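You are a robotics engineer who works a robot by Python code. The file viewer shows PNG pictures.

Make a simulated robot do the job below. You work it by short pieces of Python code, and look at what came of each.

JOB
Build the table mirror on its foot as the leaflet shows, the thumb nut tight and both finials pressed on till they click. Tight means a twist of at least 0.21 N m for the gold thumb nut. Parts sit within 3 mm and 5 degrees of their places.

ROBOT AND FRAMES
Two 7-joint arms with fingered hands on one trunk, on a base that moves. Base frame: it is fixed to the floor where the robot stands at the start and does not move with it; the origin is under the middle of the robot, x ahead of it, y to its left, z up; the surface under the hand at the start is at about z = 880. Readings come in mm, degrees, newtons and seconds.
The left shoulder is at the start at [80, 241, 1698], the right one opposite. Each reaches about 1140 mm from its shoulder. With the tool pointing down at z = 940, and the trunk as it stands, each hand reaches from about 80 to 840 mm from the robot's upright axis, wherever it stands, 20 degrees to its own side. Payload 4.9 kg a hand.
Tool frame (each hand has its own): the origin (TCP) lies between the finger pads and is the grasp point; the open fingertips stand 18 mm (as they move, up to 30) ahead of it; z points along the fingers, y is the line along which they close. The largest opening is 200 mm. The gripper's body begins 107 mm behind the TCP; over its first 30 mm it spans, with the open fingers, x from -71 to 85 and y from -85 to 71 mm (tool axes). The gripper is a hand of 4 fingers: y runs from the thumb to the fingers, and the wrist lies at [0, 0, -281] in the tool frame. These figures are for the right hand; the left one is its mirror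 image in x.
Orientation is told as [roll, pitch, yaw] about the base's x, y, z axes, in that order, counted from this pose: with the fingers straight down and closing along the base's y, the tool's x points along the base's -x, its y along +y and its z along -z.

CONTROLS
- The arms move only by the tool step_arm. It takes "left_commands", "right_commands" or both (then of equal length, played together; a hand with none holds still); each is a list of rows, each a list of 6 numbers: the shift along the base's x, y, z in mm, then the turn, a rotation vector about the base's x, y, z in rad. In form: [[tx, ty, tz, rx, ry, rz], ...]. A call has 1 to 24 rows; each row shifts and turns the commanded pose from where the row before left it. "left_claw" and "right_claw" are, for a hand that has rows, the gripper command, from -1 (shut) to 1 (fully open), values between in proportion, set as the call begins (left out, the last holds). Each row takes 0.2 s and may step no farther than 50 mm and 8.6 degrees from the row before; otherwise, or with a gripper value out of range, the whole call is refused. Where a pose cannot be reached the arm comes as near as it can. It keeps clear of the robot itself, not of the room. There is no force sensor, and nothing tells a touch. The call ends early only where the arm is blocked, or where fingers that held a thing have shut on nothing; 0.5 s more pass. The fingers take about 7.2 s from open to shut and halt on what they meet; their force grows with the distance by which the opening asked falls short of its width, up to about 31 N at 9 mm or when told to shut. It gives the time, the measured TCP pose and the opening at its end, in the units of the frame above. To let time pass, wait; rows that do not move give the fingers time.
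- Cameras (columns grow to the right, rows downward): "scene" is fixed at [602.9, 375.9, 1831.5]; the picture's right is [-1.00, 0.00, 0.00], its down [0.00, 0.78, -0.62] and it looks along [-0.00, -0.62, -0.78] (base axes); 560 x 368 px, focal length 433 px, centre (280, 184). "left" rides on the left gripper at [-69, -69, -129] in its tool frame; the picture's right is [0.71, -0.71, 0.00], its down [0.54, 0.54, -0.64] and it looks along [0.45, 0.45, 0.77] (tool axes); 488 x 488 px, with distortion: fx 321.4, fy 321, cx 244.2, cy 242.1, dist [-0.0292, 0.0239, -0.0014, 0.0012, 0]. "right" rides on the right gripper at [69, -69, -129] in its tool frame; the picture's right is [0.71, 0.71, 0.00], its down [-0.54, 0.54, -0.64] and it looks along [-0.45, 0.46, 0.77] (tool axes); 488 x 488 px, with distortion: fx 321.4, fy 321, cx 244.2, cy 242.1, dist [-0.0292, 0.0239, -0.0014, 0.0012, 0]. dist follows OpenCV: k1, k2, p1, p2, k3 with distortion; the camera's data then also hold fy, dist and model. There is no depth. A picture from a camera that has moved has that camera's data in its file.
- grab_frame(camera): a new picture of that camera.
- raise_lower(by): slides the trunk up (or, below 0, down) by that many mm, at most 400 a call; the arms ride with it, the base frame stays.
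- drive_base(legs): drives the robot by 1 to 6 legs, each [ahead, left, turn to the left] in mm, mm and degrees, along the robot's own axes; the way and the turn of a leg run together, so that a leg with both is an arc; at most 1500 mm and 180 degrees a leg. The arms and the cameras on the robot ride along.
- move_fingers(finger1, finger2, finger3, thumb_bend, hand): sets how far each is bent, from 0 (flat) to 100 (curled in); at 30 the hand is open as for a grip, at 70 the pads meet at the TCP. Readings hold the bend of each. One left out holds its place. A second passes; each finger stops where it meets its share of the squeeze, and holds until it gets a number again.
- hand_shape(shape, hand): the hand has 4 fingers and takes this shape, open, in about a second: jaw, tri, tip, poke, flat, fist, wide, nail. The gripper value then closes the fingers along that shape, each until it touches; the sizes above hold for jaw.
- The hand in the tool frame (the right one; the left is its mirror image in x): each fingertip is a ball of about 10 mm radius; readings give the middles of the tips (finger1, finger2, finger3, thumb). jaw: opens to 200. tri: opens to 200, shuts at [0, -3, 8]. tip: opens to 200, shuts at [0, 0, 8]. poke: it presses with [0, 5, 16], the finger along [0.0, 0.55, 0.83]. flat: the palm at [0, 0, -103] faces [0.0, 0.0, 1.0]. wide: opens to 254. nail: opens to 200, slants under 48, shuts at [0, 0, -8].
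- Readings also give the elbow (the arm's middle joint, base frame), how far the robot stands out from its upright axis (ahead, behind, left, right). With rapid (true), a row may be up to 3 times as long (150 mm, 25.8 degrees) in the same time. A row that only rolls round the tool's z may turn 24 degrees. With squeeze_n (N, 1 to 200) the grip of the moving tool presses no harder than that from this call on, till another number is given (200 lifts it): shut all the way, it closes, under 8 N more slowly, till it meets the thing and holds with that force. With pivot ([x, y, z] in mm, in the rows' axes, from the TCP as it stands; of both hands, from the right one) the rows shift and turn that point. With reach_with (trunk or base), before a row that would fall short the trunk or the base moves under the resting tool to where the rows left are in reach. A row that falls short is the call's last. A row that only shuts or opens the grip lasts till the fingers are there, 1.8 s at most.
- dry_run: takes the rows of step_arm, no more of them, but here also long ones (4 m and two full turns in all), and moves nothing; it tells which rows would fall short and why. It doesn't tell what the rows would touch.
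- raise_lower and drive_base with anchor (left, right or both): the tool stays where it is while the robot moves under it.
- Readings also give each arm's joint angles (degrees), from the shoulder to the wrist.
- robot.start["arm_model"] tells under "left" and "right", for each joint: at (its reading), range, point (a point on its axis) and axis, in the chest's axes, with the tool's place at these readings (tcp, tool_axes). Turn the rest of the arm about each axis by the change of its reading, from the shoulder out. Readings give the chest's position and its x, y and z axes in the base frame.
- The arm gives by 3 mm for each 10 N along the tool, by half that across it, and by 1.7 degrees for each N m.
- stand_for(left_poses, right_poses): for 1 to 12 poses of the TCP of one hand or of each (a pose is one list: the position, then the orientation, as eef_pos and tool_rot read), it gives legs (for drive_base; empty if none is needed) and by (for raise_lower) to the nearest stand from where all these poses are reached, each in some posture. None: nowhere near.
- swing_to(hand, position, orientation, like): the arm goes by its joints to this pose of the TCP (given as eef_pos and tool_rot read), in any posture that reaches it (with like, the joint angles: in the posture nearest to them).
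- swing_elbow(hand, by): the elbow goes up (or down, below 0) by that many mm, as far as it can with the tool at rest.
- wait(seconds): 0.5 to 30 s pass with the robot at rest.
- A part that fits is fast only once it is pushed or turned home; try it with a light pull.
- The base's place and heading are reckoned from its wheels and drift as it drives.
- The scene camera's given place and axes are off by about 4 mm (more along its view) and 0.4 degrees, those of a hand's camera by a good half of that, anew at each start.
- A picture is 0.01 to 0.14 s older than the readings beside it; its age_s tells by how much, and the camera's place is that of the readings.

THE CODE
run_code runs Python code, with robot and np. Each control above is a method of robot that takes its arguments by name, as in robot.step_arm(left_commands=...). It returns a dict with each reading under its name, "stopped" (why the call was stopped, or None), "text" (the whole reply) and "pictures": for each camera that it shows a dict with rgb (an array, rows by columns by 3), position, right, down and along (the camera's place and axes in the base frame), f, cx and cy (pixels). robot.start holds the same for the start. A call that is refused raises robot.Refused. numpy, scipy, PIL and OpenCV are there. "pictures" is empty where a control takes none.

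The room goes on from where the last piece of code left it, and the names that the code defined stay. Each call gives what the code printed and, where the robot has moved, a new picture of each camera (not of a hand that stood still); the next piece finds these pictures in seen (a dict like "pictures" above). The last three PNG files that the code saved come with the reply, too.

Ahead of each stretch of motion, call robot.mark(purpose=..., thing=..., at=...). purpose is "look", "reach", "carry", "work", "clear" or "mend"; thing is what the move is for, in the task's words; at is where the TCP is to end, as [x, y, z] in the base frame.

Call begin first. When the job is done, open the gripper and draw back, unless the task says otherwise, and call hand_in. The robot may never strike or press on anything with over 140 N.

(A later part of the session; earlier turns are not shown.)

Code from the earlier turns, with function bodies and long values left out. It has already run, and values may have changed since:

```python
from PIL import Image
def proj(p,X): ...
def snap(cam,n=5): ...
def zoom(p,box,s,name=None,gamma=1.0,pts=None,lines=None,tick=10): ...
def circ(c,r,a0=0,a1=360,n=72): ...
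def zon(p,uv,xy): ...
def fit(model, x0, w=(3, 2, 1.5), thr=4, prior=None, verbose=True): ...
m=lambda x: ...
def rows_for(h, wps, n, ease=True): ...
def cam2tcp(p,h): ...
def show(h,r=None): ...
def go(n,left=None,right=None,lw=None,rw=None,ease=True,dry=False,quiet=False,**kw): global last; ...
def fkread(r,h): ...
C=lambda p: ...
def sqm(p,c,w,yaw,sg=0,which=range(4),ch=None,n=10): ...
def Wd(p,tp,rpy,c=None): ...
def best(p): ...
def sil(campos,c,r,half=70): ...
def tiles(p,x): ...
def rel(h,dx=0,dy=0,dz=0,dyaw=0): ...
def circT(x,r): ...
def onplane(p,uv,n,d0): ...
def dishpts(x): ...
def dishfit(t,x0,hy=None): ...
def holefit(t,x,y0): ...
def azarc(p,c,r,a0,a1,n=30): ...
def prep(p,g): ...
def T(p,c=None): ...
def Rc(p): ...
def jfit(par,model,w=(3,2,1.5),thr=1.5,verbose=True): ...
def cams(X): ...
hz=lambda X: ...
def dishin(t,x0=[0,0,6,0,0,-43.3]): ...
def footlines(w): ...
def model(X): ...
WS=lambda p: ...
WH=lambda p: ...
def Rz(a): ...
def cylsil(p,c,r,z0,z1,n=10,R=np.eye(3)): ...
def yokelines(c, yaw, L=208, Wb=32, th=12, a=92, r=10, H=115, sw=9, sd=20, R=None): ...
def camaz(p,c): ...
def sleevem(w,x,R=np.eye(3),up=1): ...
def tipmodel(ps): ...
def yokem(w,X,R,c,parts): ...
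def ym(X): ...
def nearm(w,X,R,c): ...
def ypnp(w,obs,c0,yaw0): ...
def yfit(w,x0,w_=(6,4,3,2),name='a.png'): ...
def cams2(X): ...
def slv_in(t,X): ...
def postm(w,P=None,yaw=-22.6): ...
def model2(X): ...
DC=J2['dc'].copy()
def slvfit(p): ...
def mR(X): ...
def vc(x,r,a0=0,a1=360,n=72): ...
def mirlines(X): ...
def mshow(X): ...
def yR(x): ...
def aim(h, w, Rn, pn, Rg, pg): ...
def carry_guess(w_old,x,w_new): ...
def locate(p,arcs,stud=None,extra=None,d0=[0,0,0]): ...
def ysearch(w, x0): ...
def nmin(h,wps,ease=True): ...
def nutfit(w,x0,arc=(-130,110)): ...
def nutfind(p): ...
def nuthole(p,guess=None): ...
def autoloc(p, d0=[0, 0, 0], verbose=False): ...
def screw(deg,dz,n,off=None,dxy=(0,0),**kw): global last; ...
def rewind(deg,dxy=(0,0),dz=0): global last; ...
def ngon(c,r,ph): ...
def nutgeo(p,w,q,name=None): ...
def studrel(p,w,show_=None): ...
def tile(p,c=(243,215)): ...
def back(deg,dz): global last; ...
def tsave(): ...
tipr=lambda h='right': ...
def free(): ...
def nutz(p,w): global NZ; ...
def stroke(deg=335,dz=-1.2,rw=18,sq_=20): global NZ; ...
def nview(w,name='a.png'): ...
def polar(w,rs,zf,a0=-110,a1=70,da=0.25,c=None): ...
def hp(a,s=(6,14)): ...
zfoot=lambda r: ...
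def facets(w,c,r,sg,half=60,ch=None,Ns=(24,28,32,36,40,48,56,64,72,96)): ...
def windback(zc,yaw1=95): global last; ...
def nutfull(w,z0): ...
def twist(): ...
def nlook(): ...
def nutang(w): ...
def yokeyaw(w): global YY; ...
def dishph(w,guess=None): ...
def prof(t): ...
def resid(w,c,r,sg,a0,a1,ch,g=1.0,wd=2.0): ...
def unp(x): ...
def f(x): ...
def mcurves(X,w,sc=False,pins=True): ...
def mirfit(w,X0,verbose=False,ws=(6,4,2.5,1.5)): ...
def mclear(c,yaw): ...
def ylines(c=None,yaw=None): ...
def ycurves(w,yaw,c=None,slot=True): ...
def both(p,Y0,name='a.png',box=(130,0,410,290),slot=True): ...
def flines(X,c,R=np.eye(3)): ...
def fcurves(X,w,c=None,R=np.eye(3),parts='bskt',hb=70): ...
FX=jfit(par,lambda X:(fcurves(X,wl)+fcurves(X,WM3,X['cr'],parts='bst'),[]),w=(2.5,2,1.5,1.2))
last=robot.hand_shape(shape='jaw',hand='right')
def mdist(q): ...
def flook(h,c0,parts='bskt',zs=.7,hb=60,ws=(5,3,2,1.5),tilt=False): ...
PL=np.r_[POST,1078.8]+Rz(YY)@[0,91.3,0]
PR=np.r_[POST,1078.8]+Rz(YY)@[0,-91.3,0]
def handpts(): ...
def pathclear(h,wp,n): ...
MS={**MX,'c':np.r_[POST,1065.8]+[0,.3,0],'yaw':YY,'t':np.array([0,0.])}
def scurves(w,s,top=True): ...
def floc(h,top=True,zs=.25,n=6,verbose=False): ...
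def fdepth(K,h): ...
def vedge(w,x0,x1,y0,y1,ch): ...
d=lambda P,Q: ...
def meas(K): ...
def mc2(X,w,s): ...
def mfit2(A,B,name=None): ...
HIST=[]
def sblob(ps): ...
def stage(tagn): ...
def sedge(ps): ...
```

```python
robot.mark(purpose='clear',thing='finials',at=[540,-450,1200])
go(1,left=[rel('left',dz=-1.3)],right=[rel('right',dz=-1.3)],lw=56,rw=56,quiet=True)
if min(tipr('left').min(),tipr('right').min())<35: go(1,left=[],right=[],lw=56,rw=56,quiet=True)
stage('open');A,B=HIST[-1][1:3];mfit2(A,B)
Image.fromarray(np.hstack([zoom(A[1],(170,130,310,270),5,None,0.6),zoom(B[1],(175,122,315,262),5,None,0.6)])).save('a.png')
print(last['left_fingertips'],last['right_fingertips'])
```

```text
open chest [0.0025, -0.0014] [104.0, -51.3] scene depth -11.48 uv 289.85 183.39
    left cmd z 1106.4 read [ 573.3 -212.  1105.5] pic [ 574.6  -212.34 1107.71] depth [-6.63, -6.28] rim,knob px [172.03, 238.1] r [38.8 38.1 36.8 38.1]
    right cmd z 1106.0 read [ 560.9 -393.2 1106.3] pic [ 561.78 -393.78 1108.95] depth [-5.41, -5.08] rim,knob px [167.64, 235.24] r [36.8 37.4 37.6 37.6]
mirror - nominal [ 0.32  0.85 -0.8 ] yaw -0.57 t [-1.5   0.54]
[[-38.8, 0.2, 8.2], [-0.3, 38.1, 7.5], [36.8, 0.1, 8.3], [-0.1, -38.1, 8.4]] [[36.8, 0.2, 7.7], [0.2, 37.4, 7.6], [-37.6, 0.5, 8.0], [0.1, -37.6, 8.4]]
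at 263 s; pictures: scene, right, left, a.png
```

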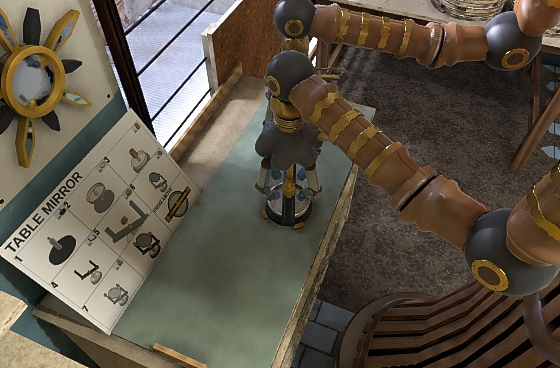

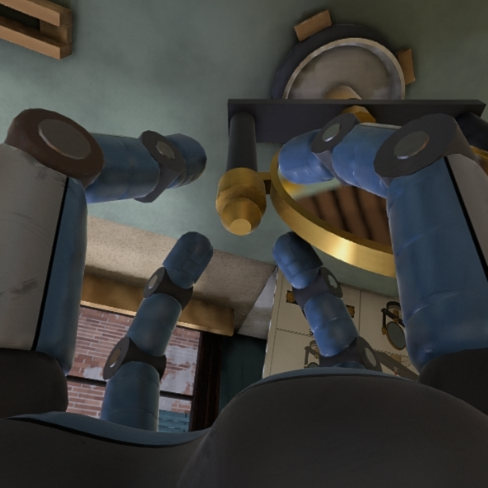

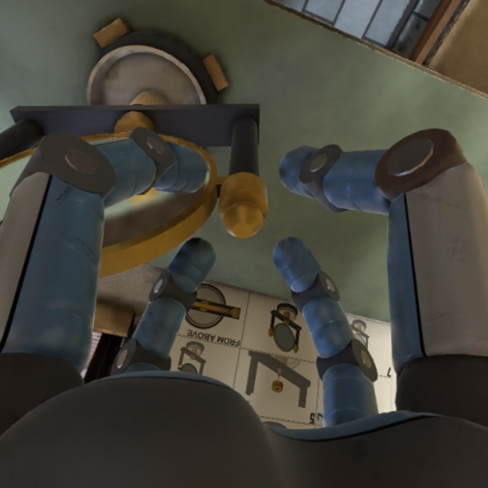

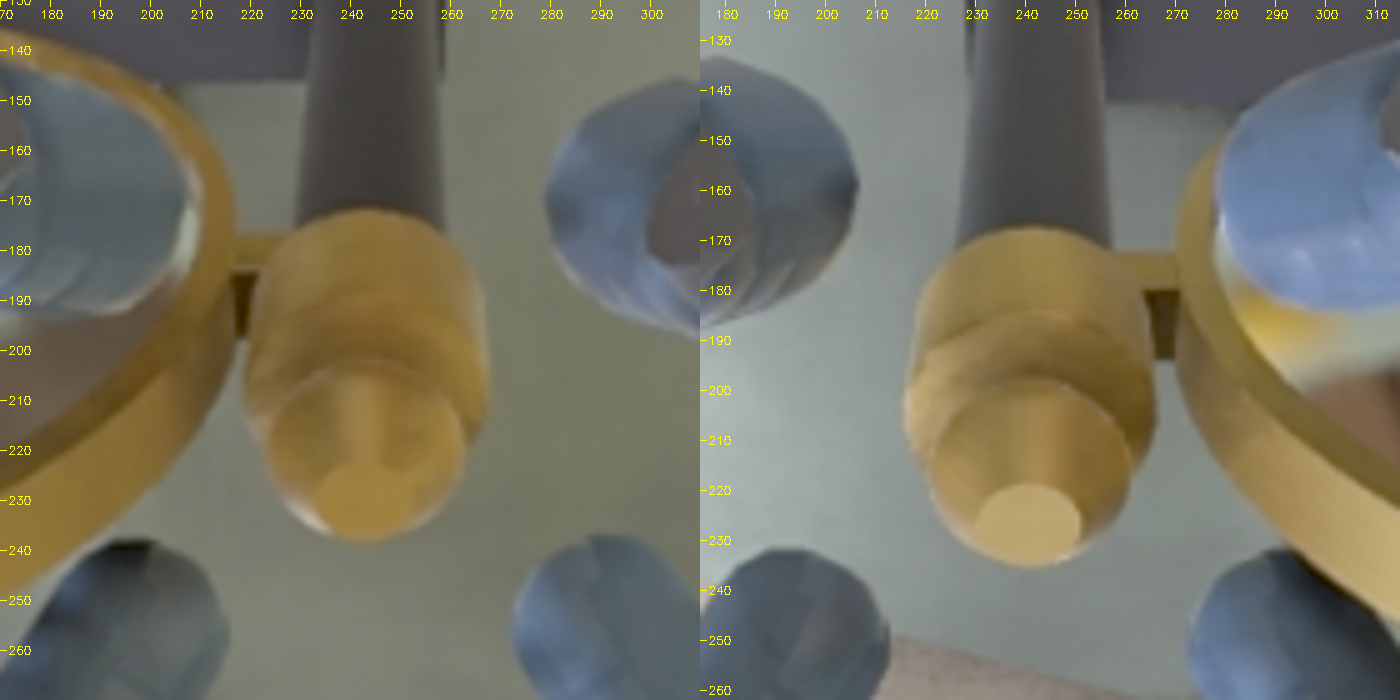

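```python
wl_=[[575,-213,1160,-138.2],[568,-195,1188,-138.2],[545,-90,1192,-138.2]];wr_=[[565.2,-395,1160,-48.4],[557,-413,1188,-48.4],[495,-500,1192,-48.4]]
go(14,left=wl_,right=wr_,dry=True)
go(14,left=wl_,right=wr_,quiet=True)
EL=snap('left',8);ER=snap('right',8);ES=snap('scene',16);wl,wr,ws=WH(EL),WH(ER),WS(ES)
Ls=ylines()[:2]+mirlines(MS)[:2]+flines(FX,PL+[0,0,-8])+flines(FX,PR+[0,0,-8])+[circ(DC,56.18)]
zoom(wl,(0,20,300,260),4,'a.png',0.7,lines=[proj(wl,k) for k in Ls],tick=20);zoom(wr,(188,20,488,260),4,'b.png',0.7,lines=[proj(wr,k) for k in Ls],tick=20)
Image.fromarray(np.hstack([zoom(ws,(255,110,325,230),8,None,0.7),zoom(ws,(255,110,325,230),8,None,0.7,lines=[proj(ws,k) for k in Ls])])).save('c.png')
print(last['left_eef_pos'],last['right_eef_pos'])
```

```text
every row is in reach
left fingertips at the last pose, as now bent (base frame): [[514.0, -115.0, 1183.0], [568.0, -118.0, 1183.0], [570.0, -64.0, 1183.0], [518.0, -61.0, 1183.0]]
right fingertips at the last pose, as now bent (base frame): [[467.0, -472.0, 1185.0], [520.0, -474.0, 1185.0], [517.0, -528.0, 1185.0], [463.0, -525.0, 1185.0]]
[541.8, -89.8, 1190.1] [489.9, -499.4, 1194.0]
at 266 s; pictures: scene, right, left, a.png, b.png, c.png
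```

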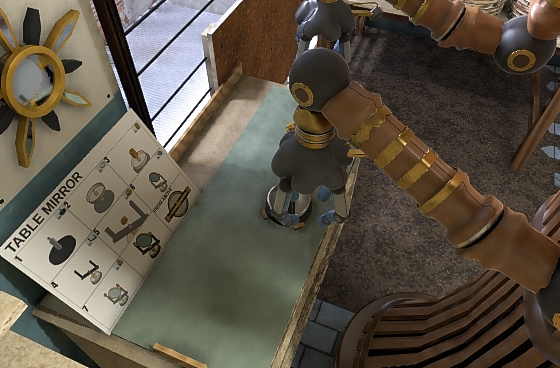

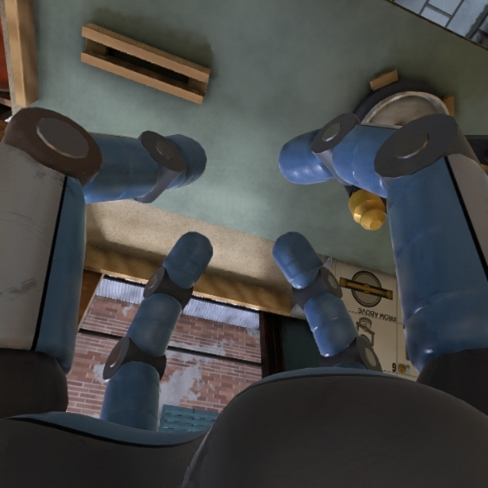

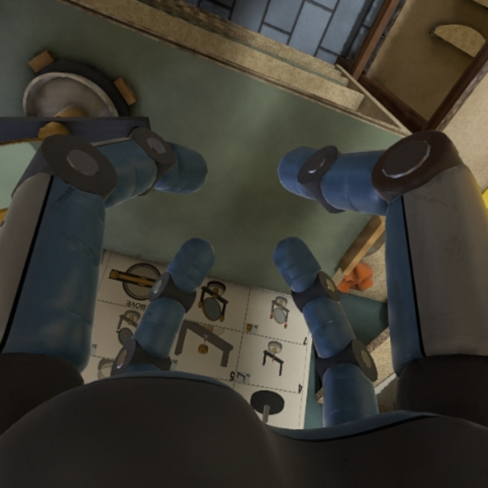

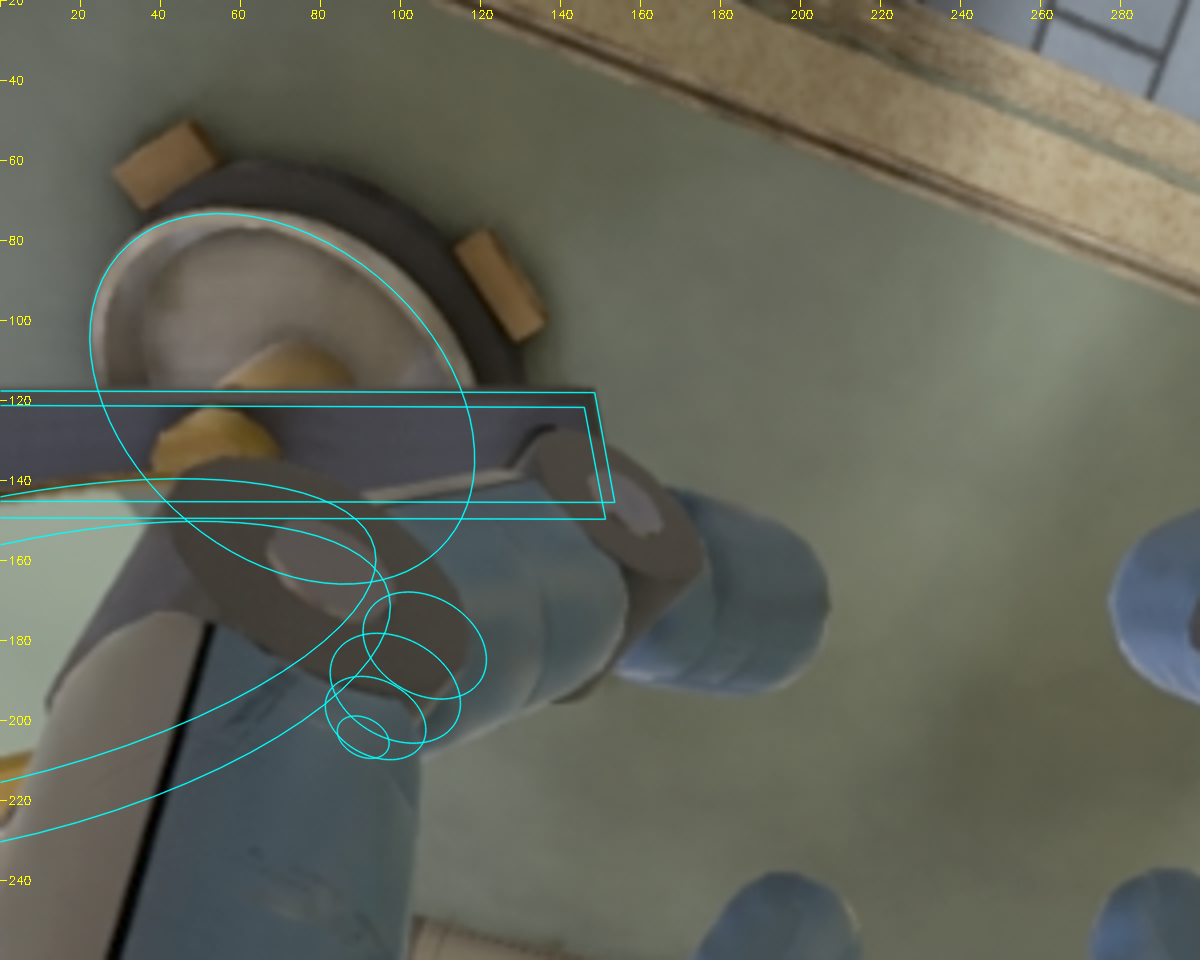

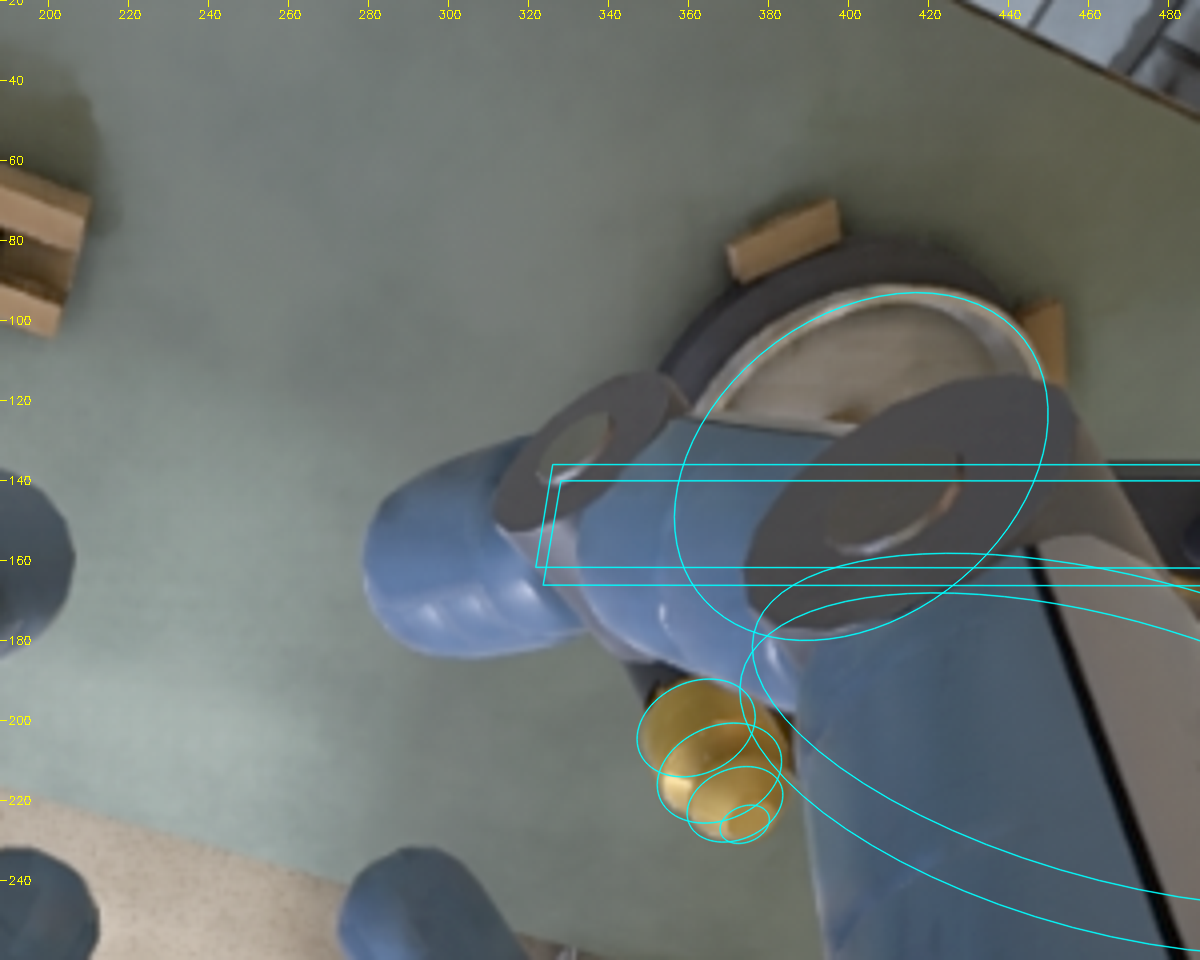

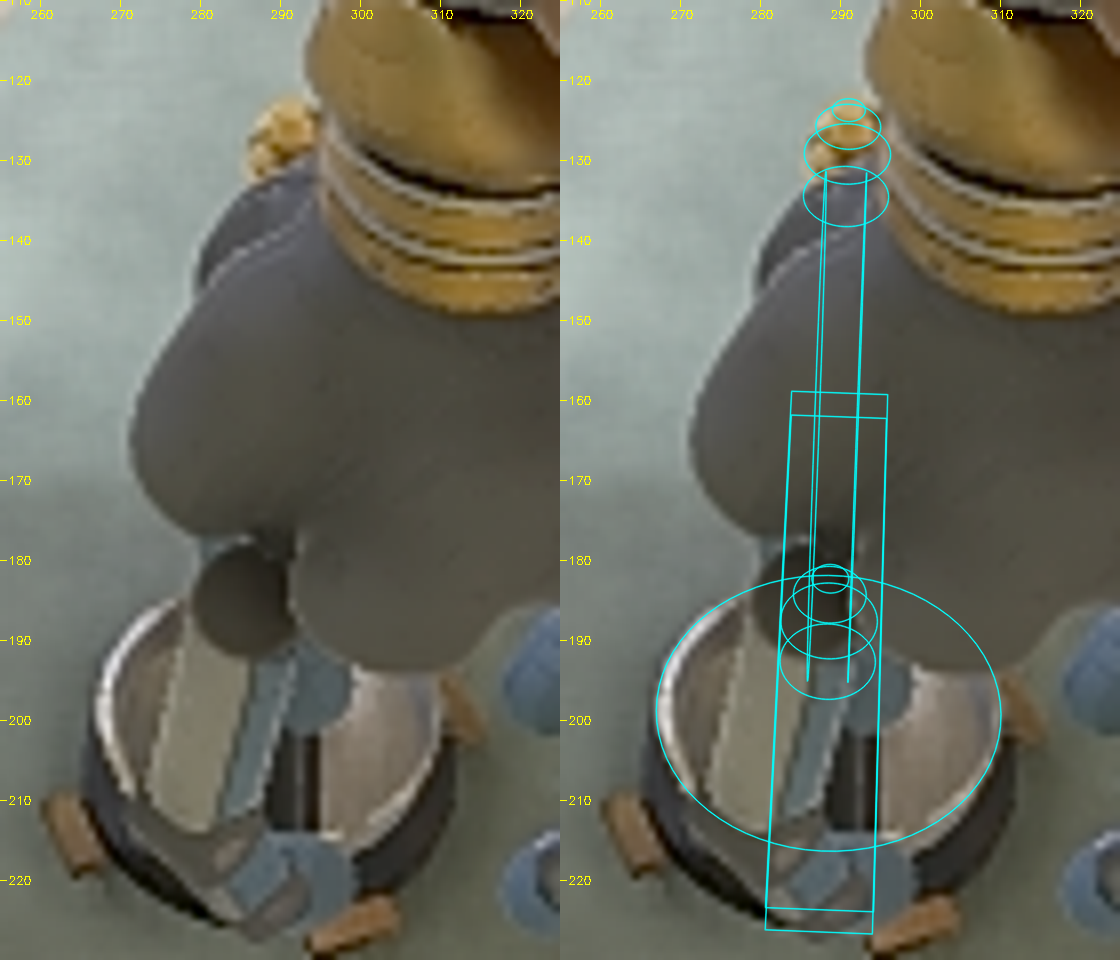

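```python
go(20,left=[[490,10,1192,-160]],right=[[480,-545,1198,-25]],lw=200,rw=200,quiet=True)
EL=snap('left',8);ER=snap('right',8);ES=snap('scene',16);wl,wr,ws=WH(EL),WH(ER),WS(ES)
zoom(wl,(0,60,300,340),4,'a.png',0.7,lines=[proj(wl,k) for k in Ls],tick=20);zoom(wr,(188,60,488,340),4,'b.png',0.7,lines=[proj(wr,k) for k in Ls],tick=20)
Image.fromarray(np.hstack([zoom(ws,(255,110,325,230),8,None,0.7),zoom(ws,(255,110,325,230),8,None,0.7,lines=[proj(ws,k) for k in Ls])])).save('c.png')
print(last['left_eef_pos'],last['right_eef_pos'],last['left_width'],last['right_width'])
```

```text
[487.9, 11.1, 1190.3] [475.1, -545.0, 1198.1] 199.2 199.8
at 270 s; pictures: scene, right, left, a.png, b.png, c.png
```

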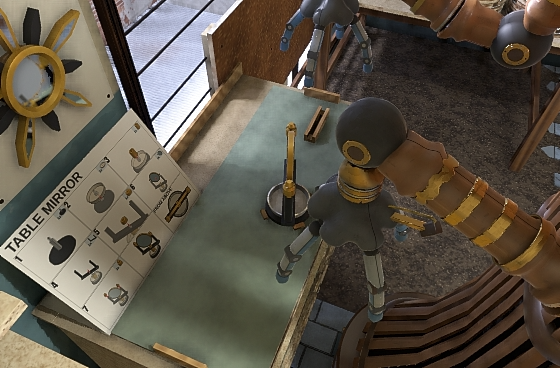

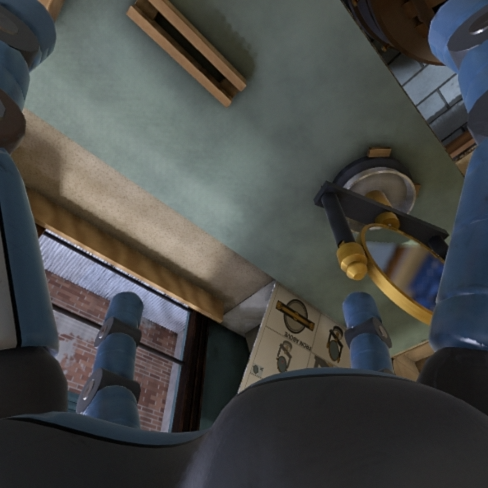

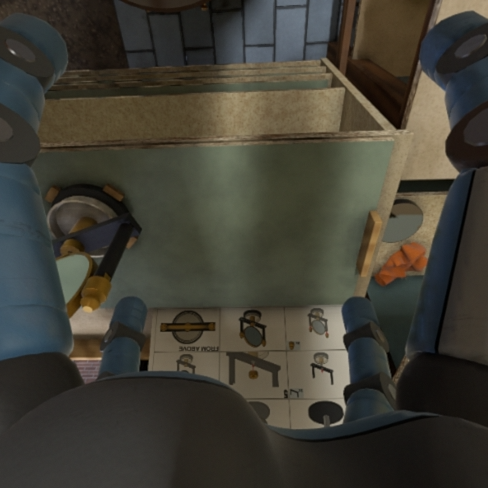

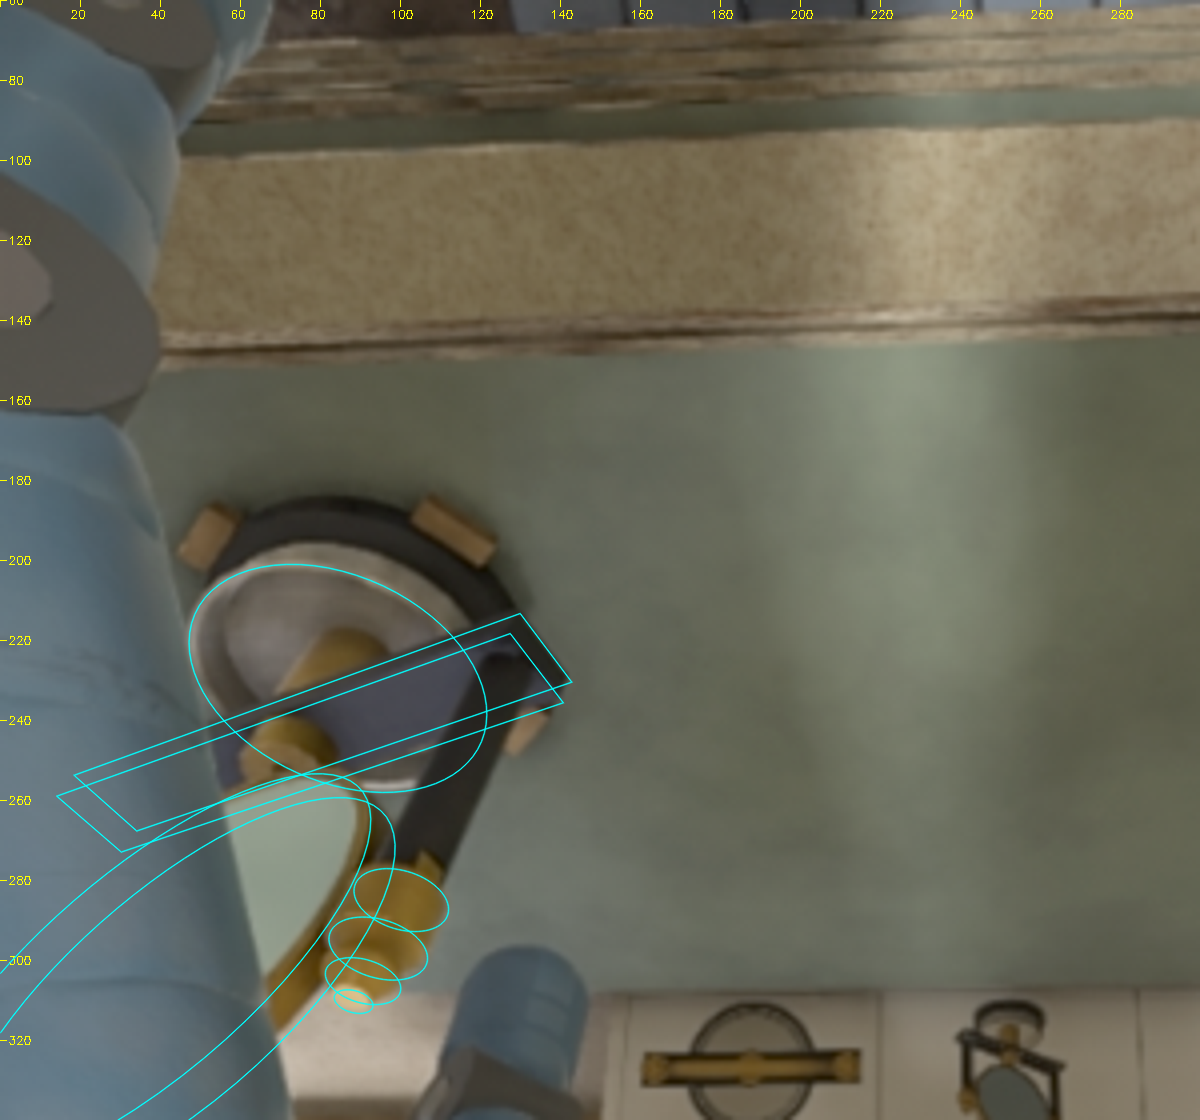

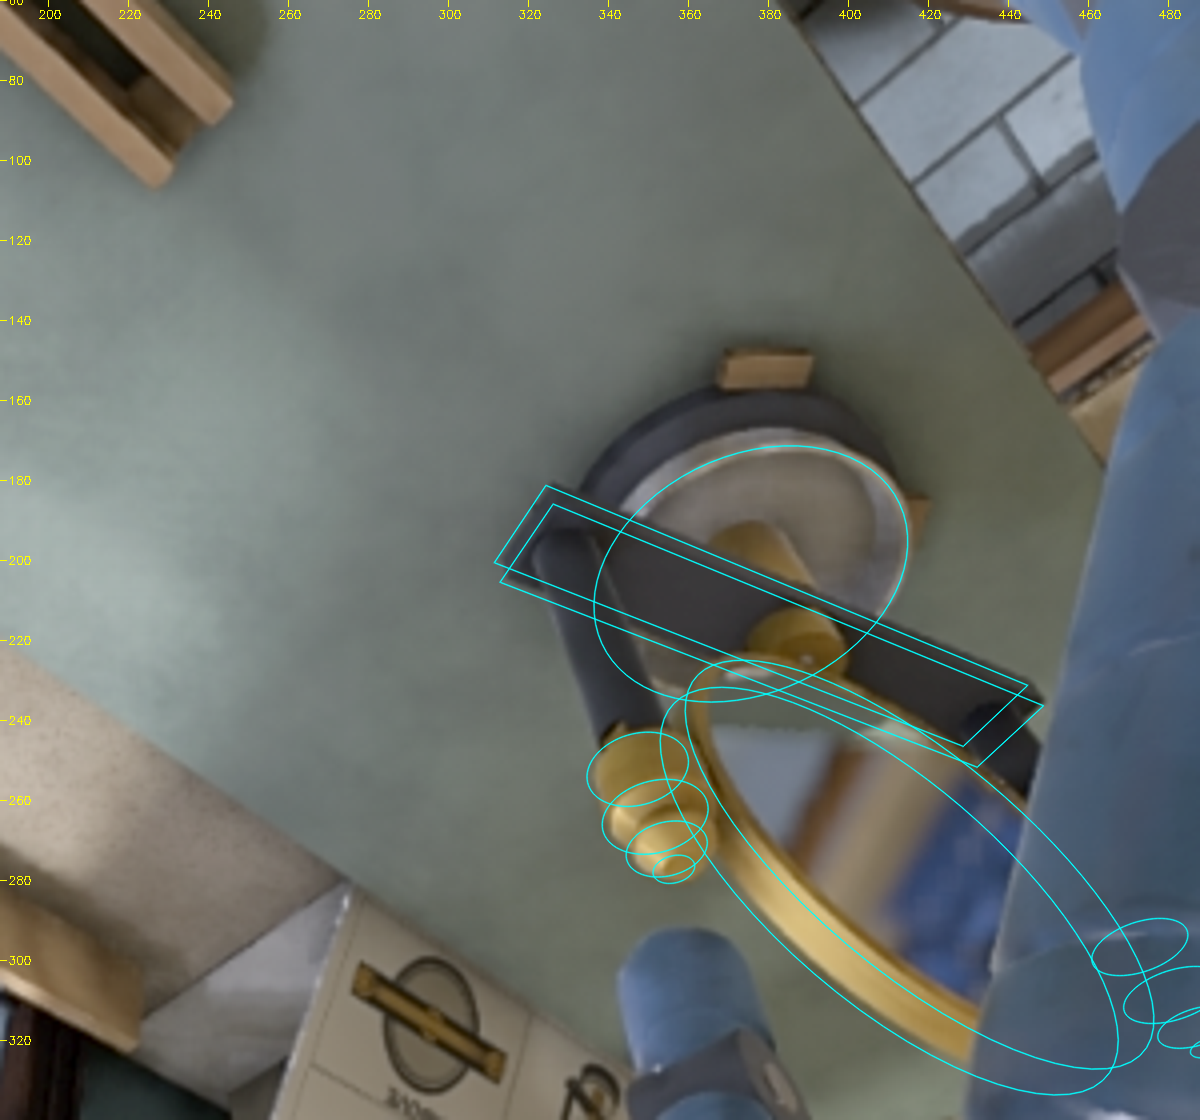

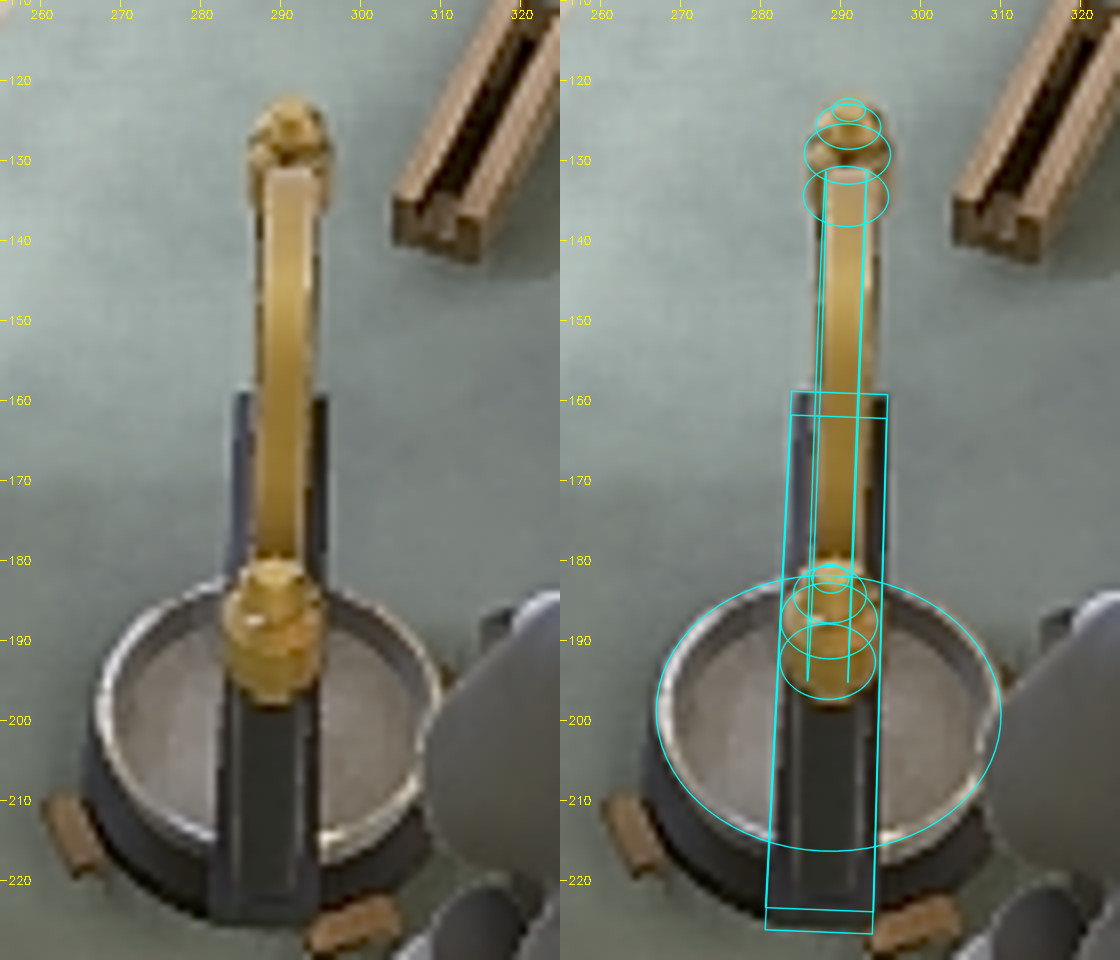

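```python
Lp=mirlines(MS)[2:]+flines(FX,PL+[0,0,-8])+flines(FX,PR+[0,0,-8])
Image.fromarray(np.vstack([np.hstack([zoom(wl,(68,260,124,320),10,None,0.55,lines=l and [proj(wl,k) for k in l]) for l in(None,Lp)]),np.hstack([zoom(wr,(322,228,378,288),10,None,0.55,lines=l and [proj(wr,k) for k in l]) for l in(None,Lp)])])).save('a.png')
```

```text
at 270 s; pictures: a.png
```

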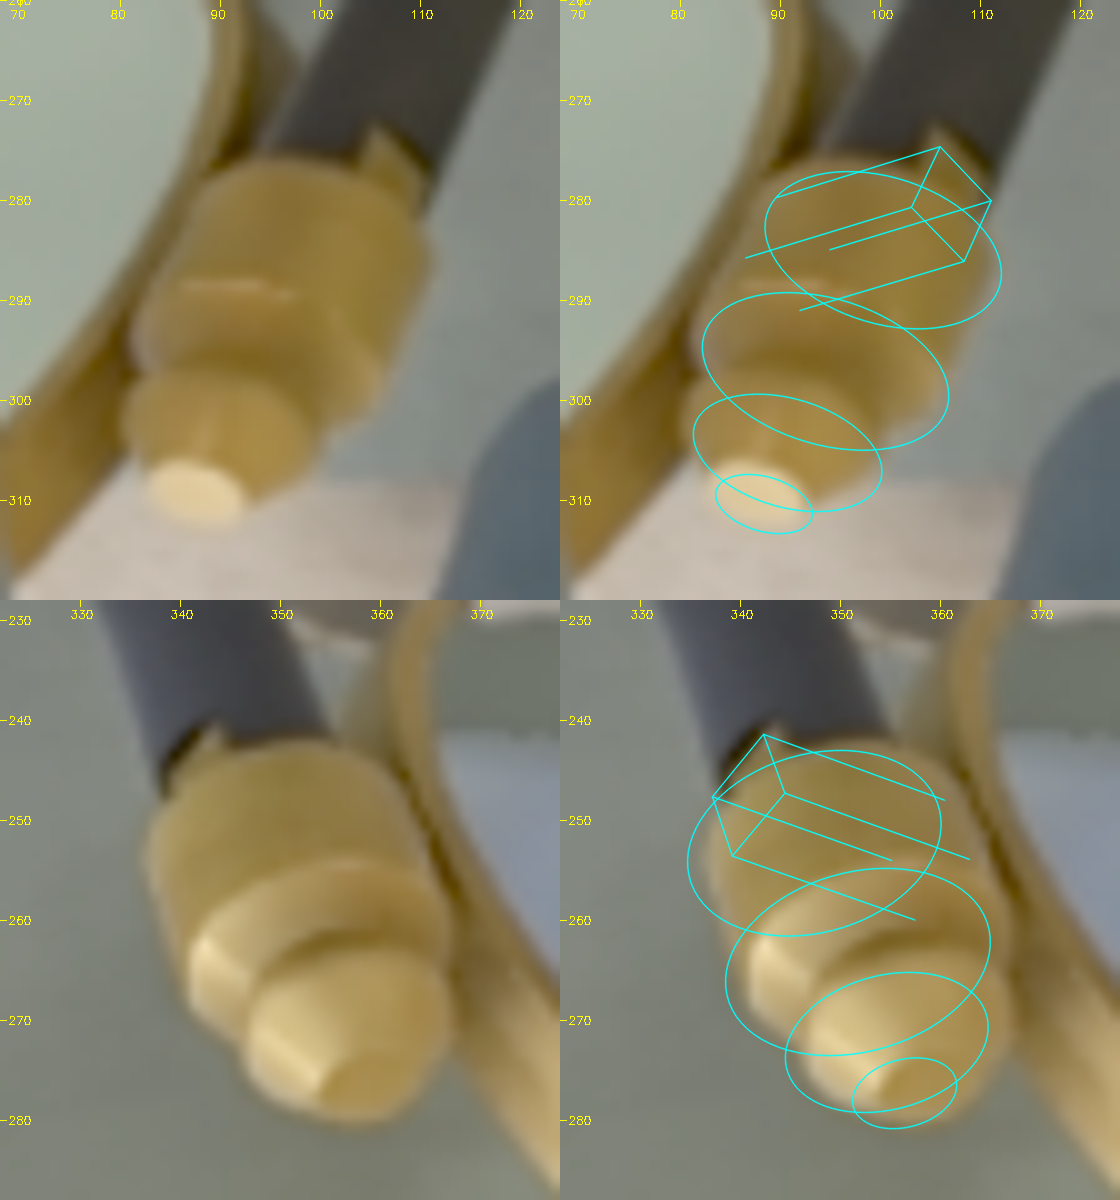

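Request:
hand_in()

```text
Handed in.
```

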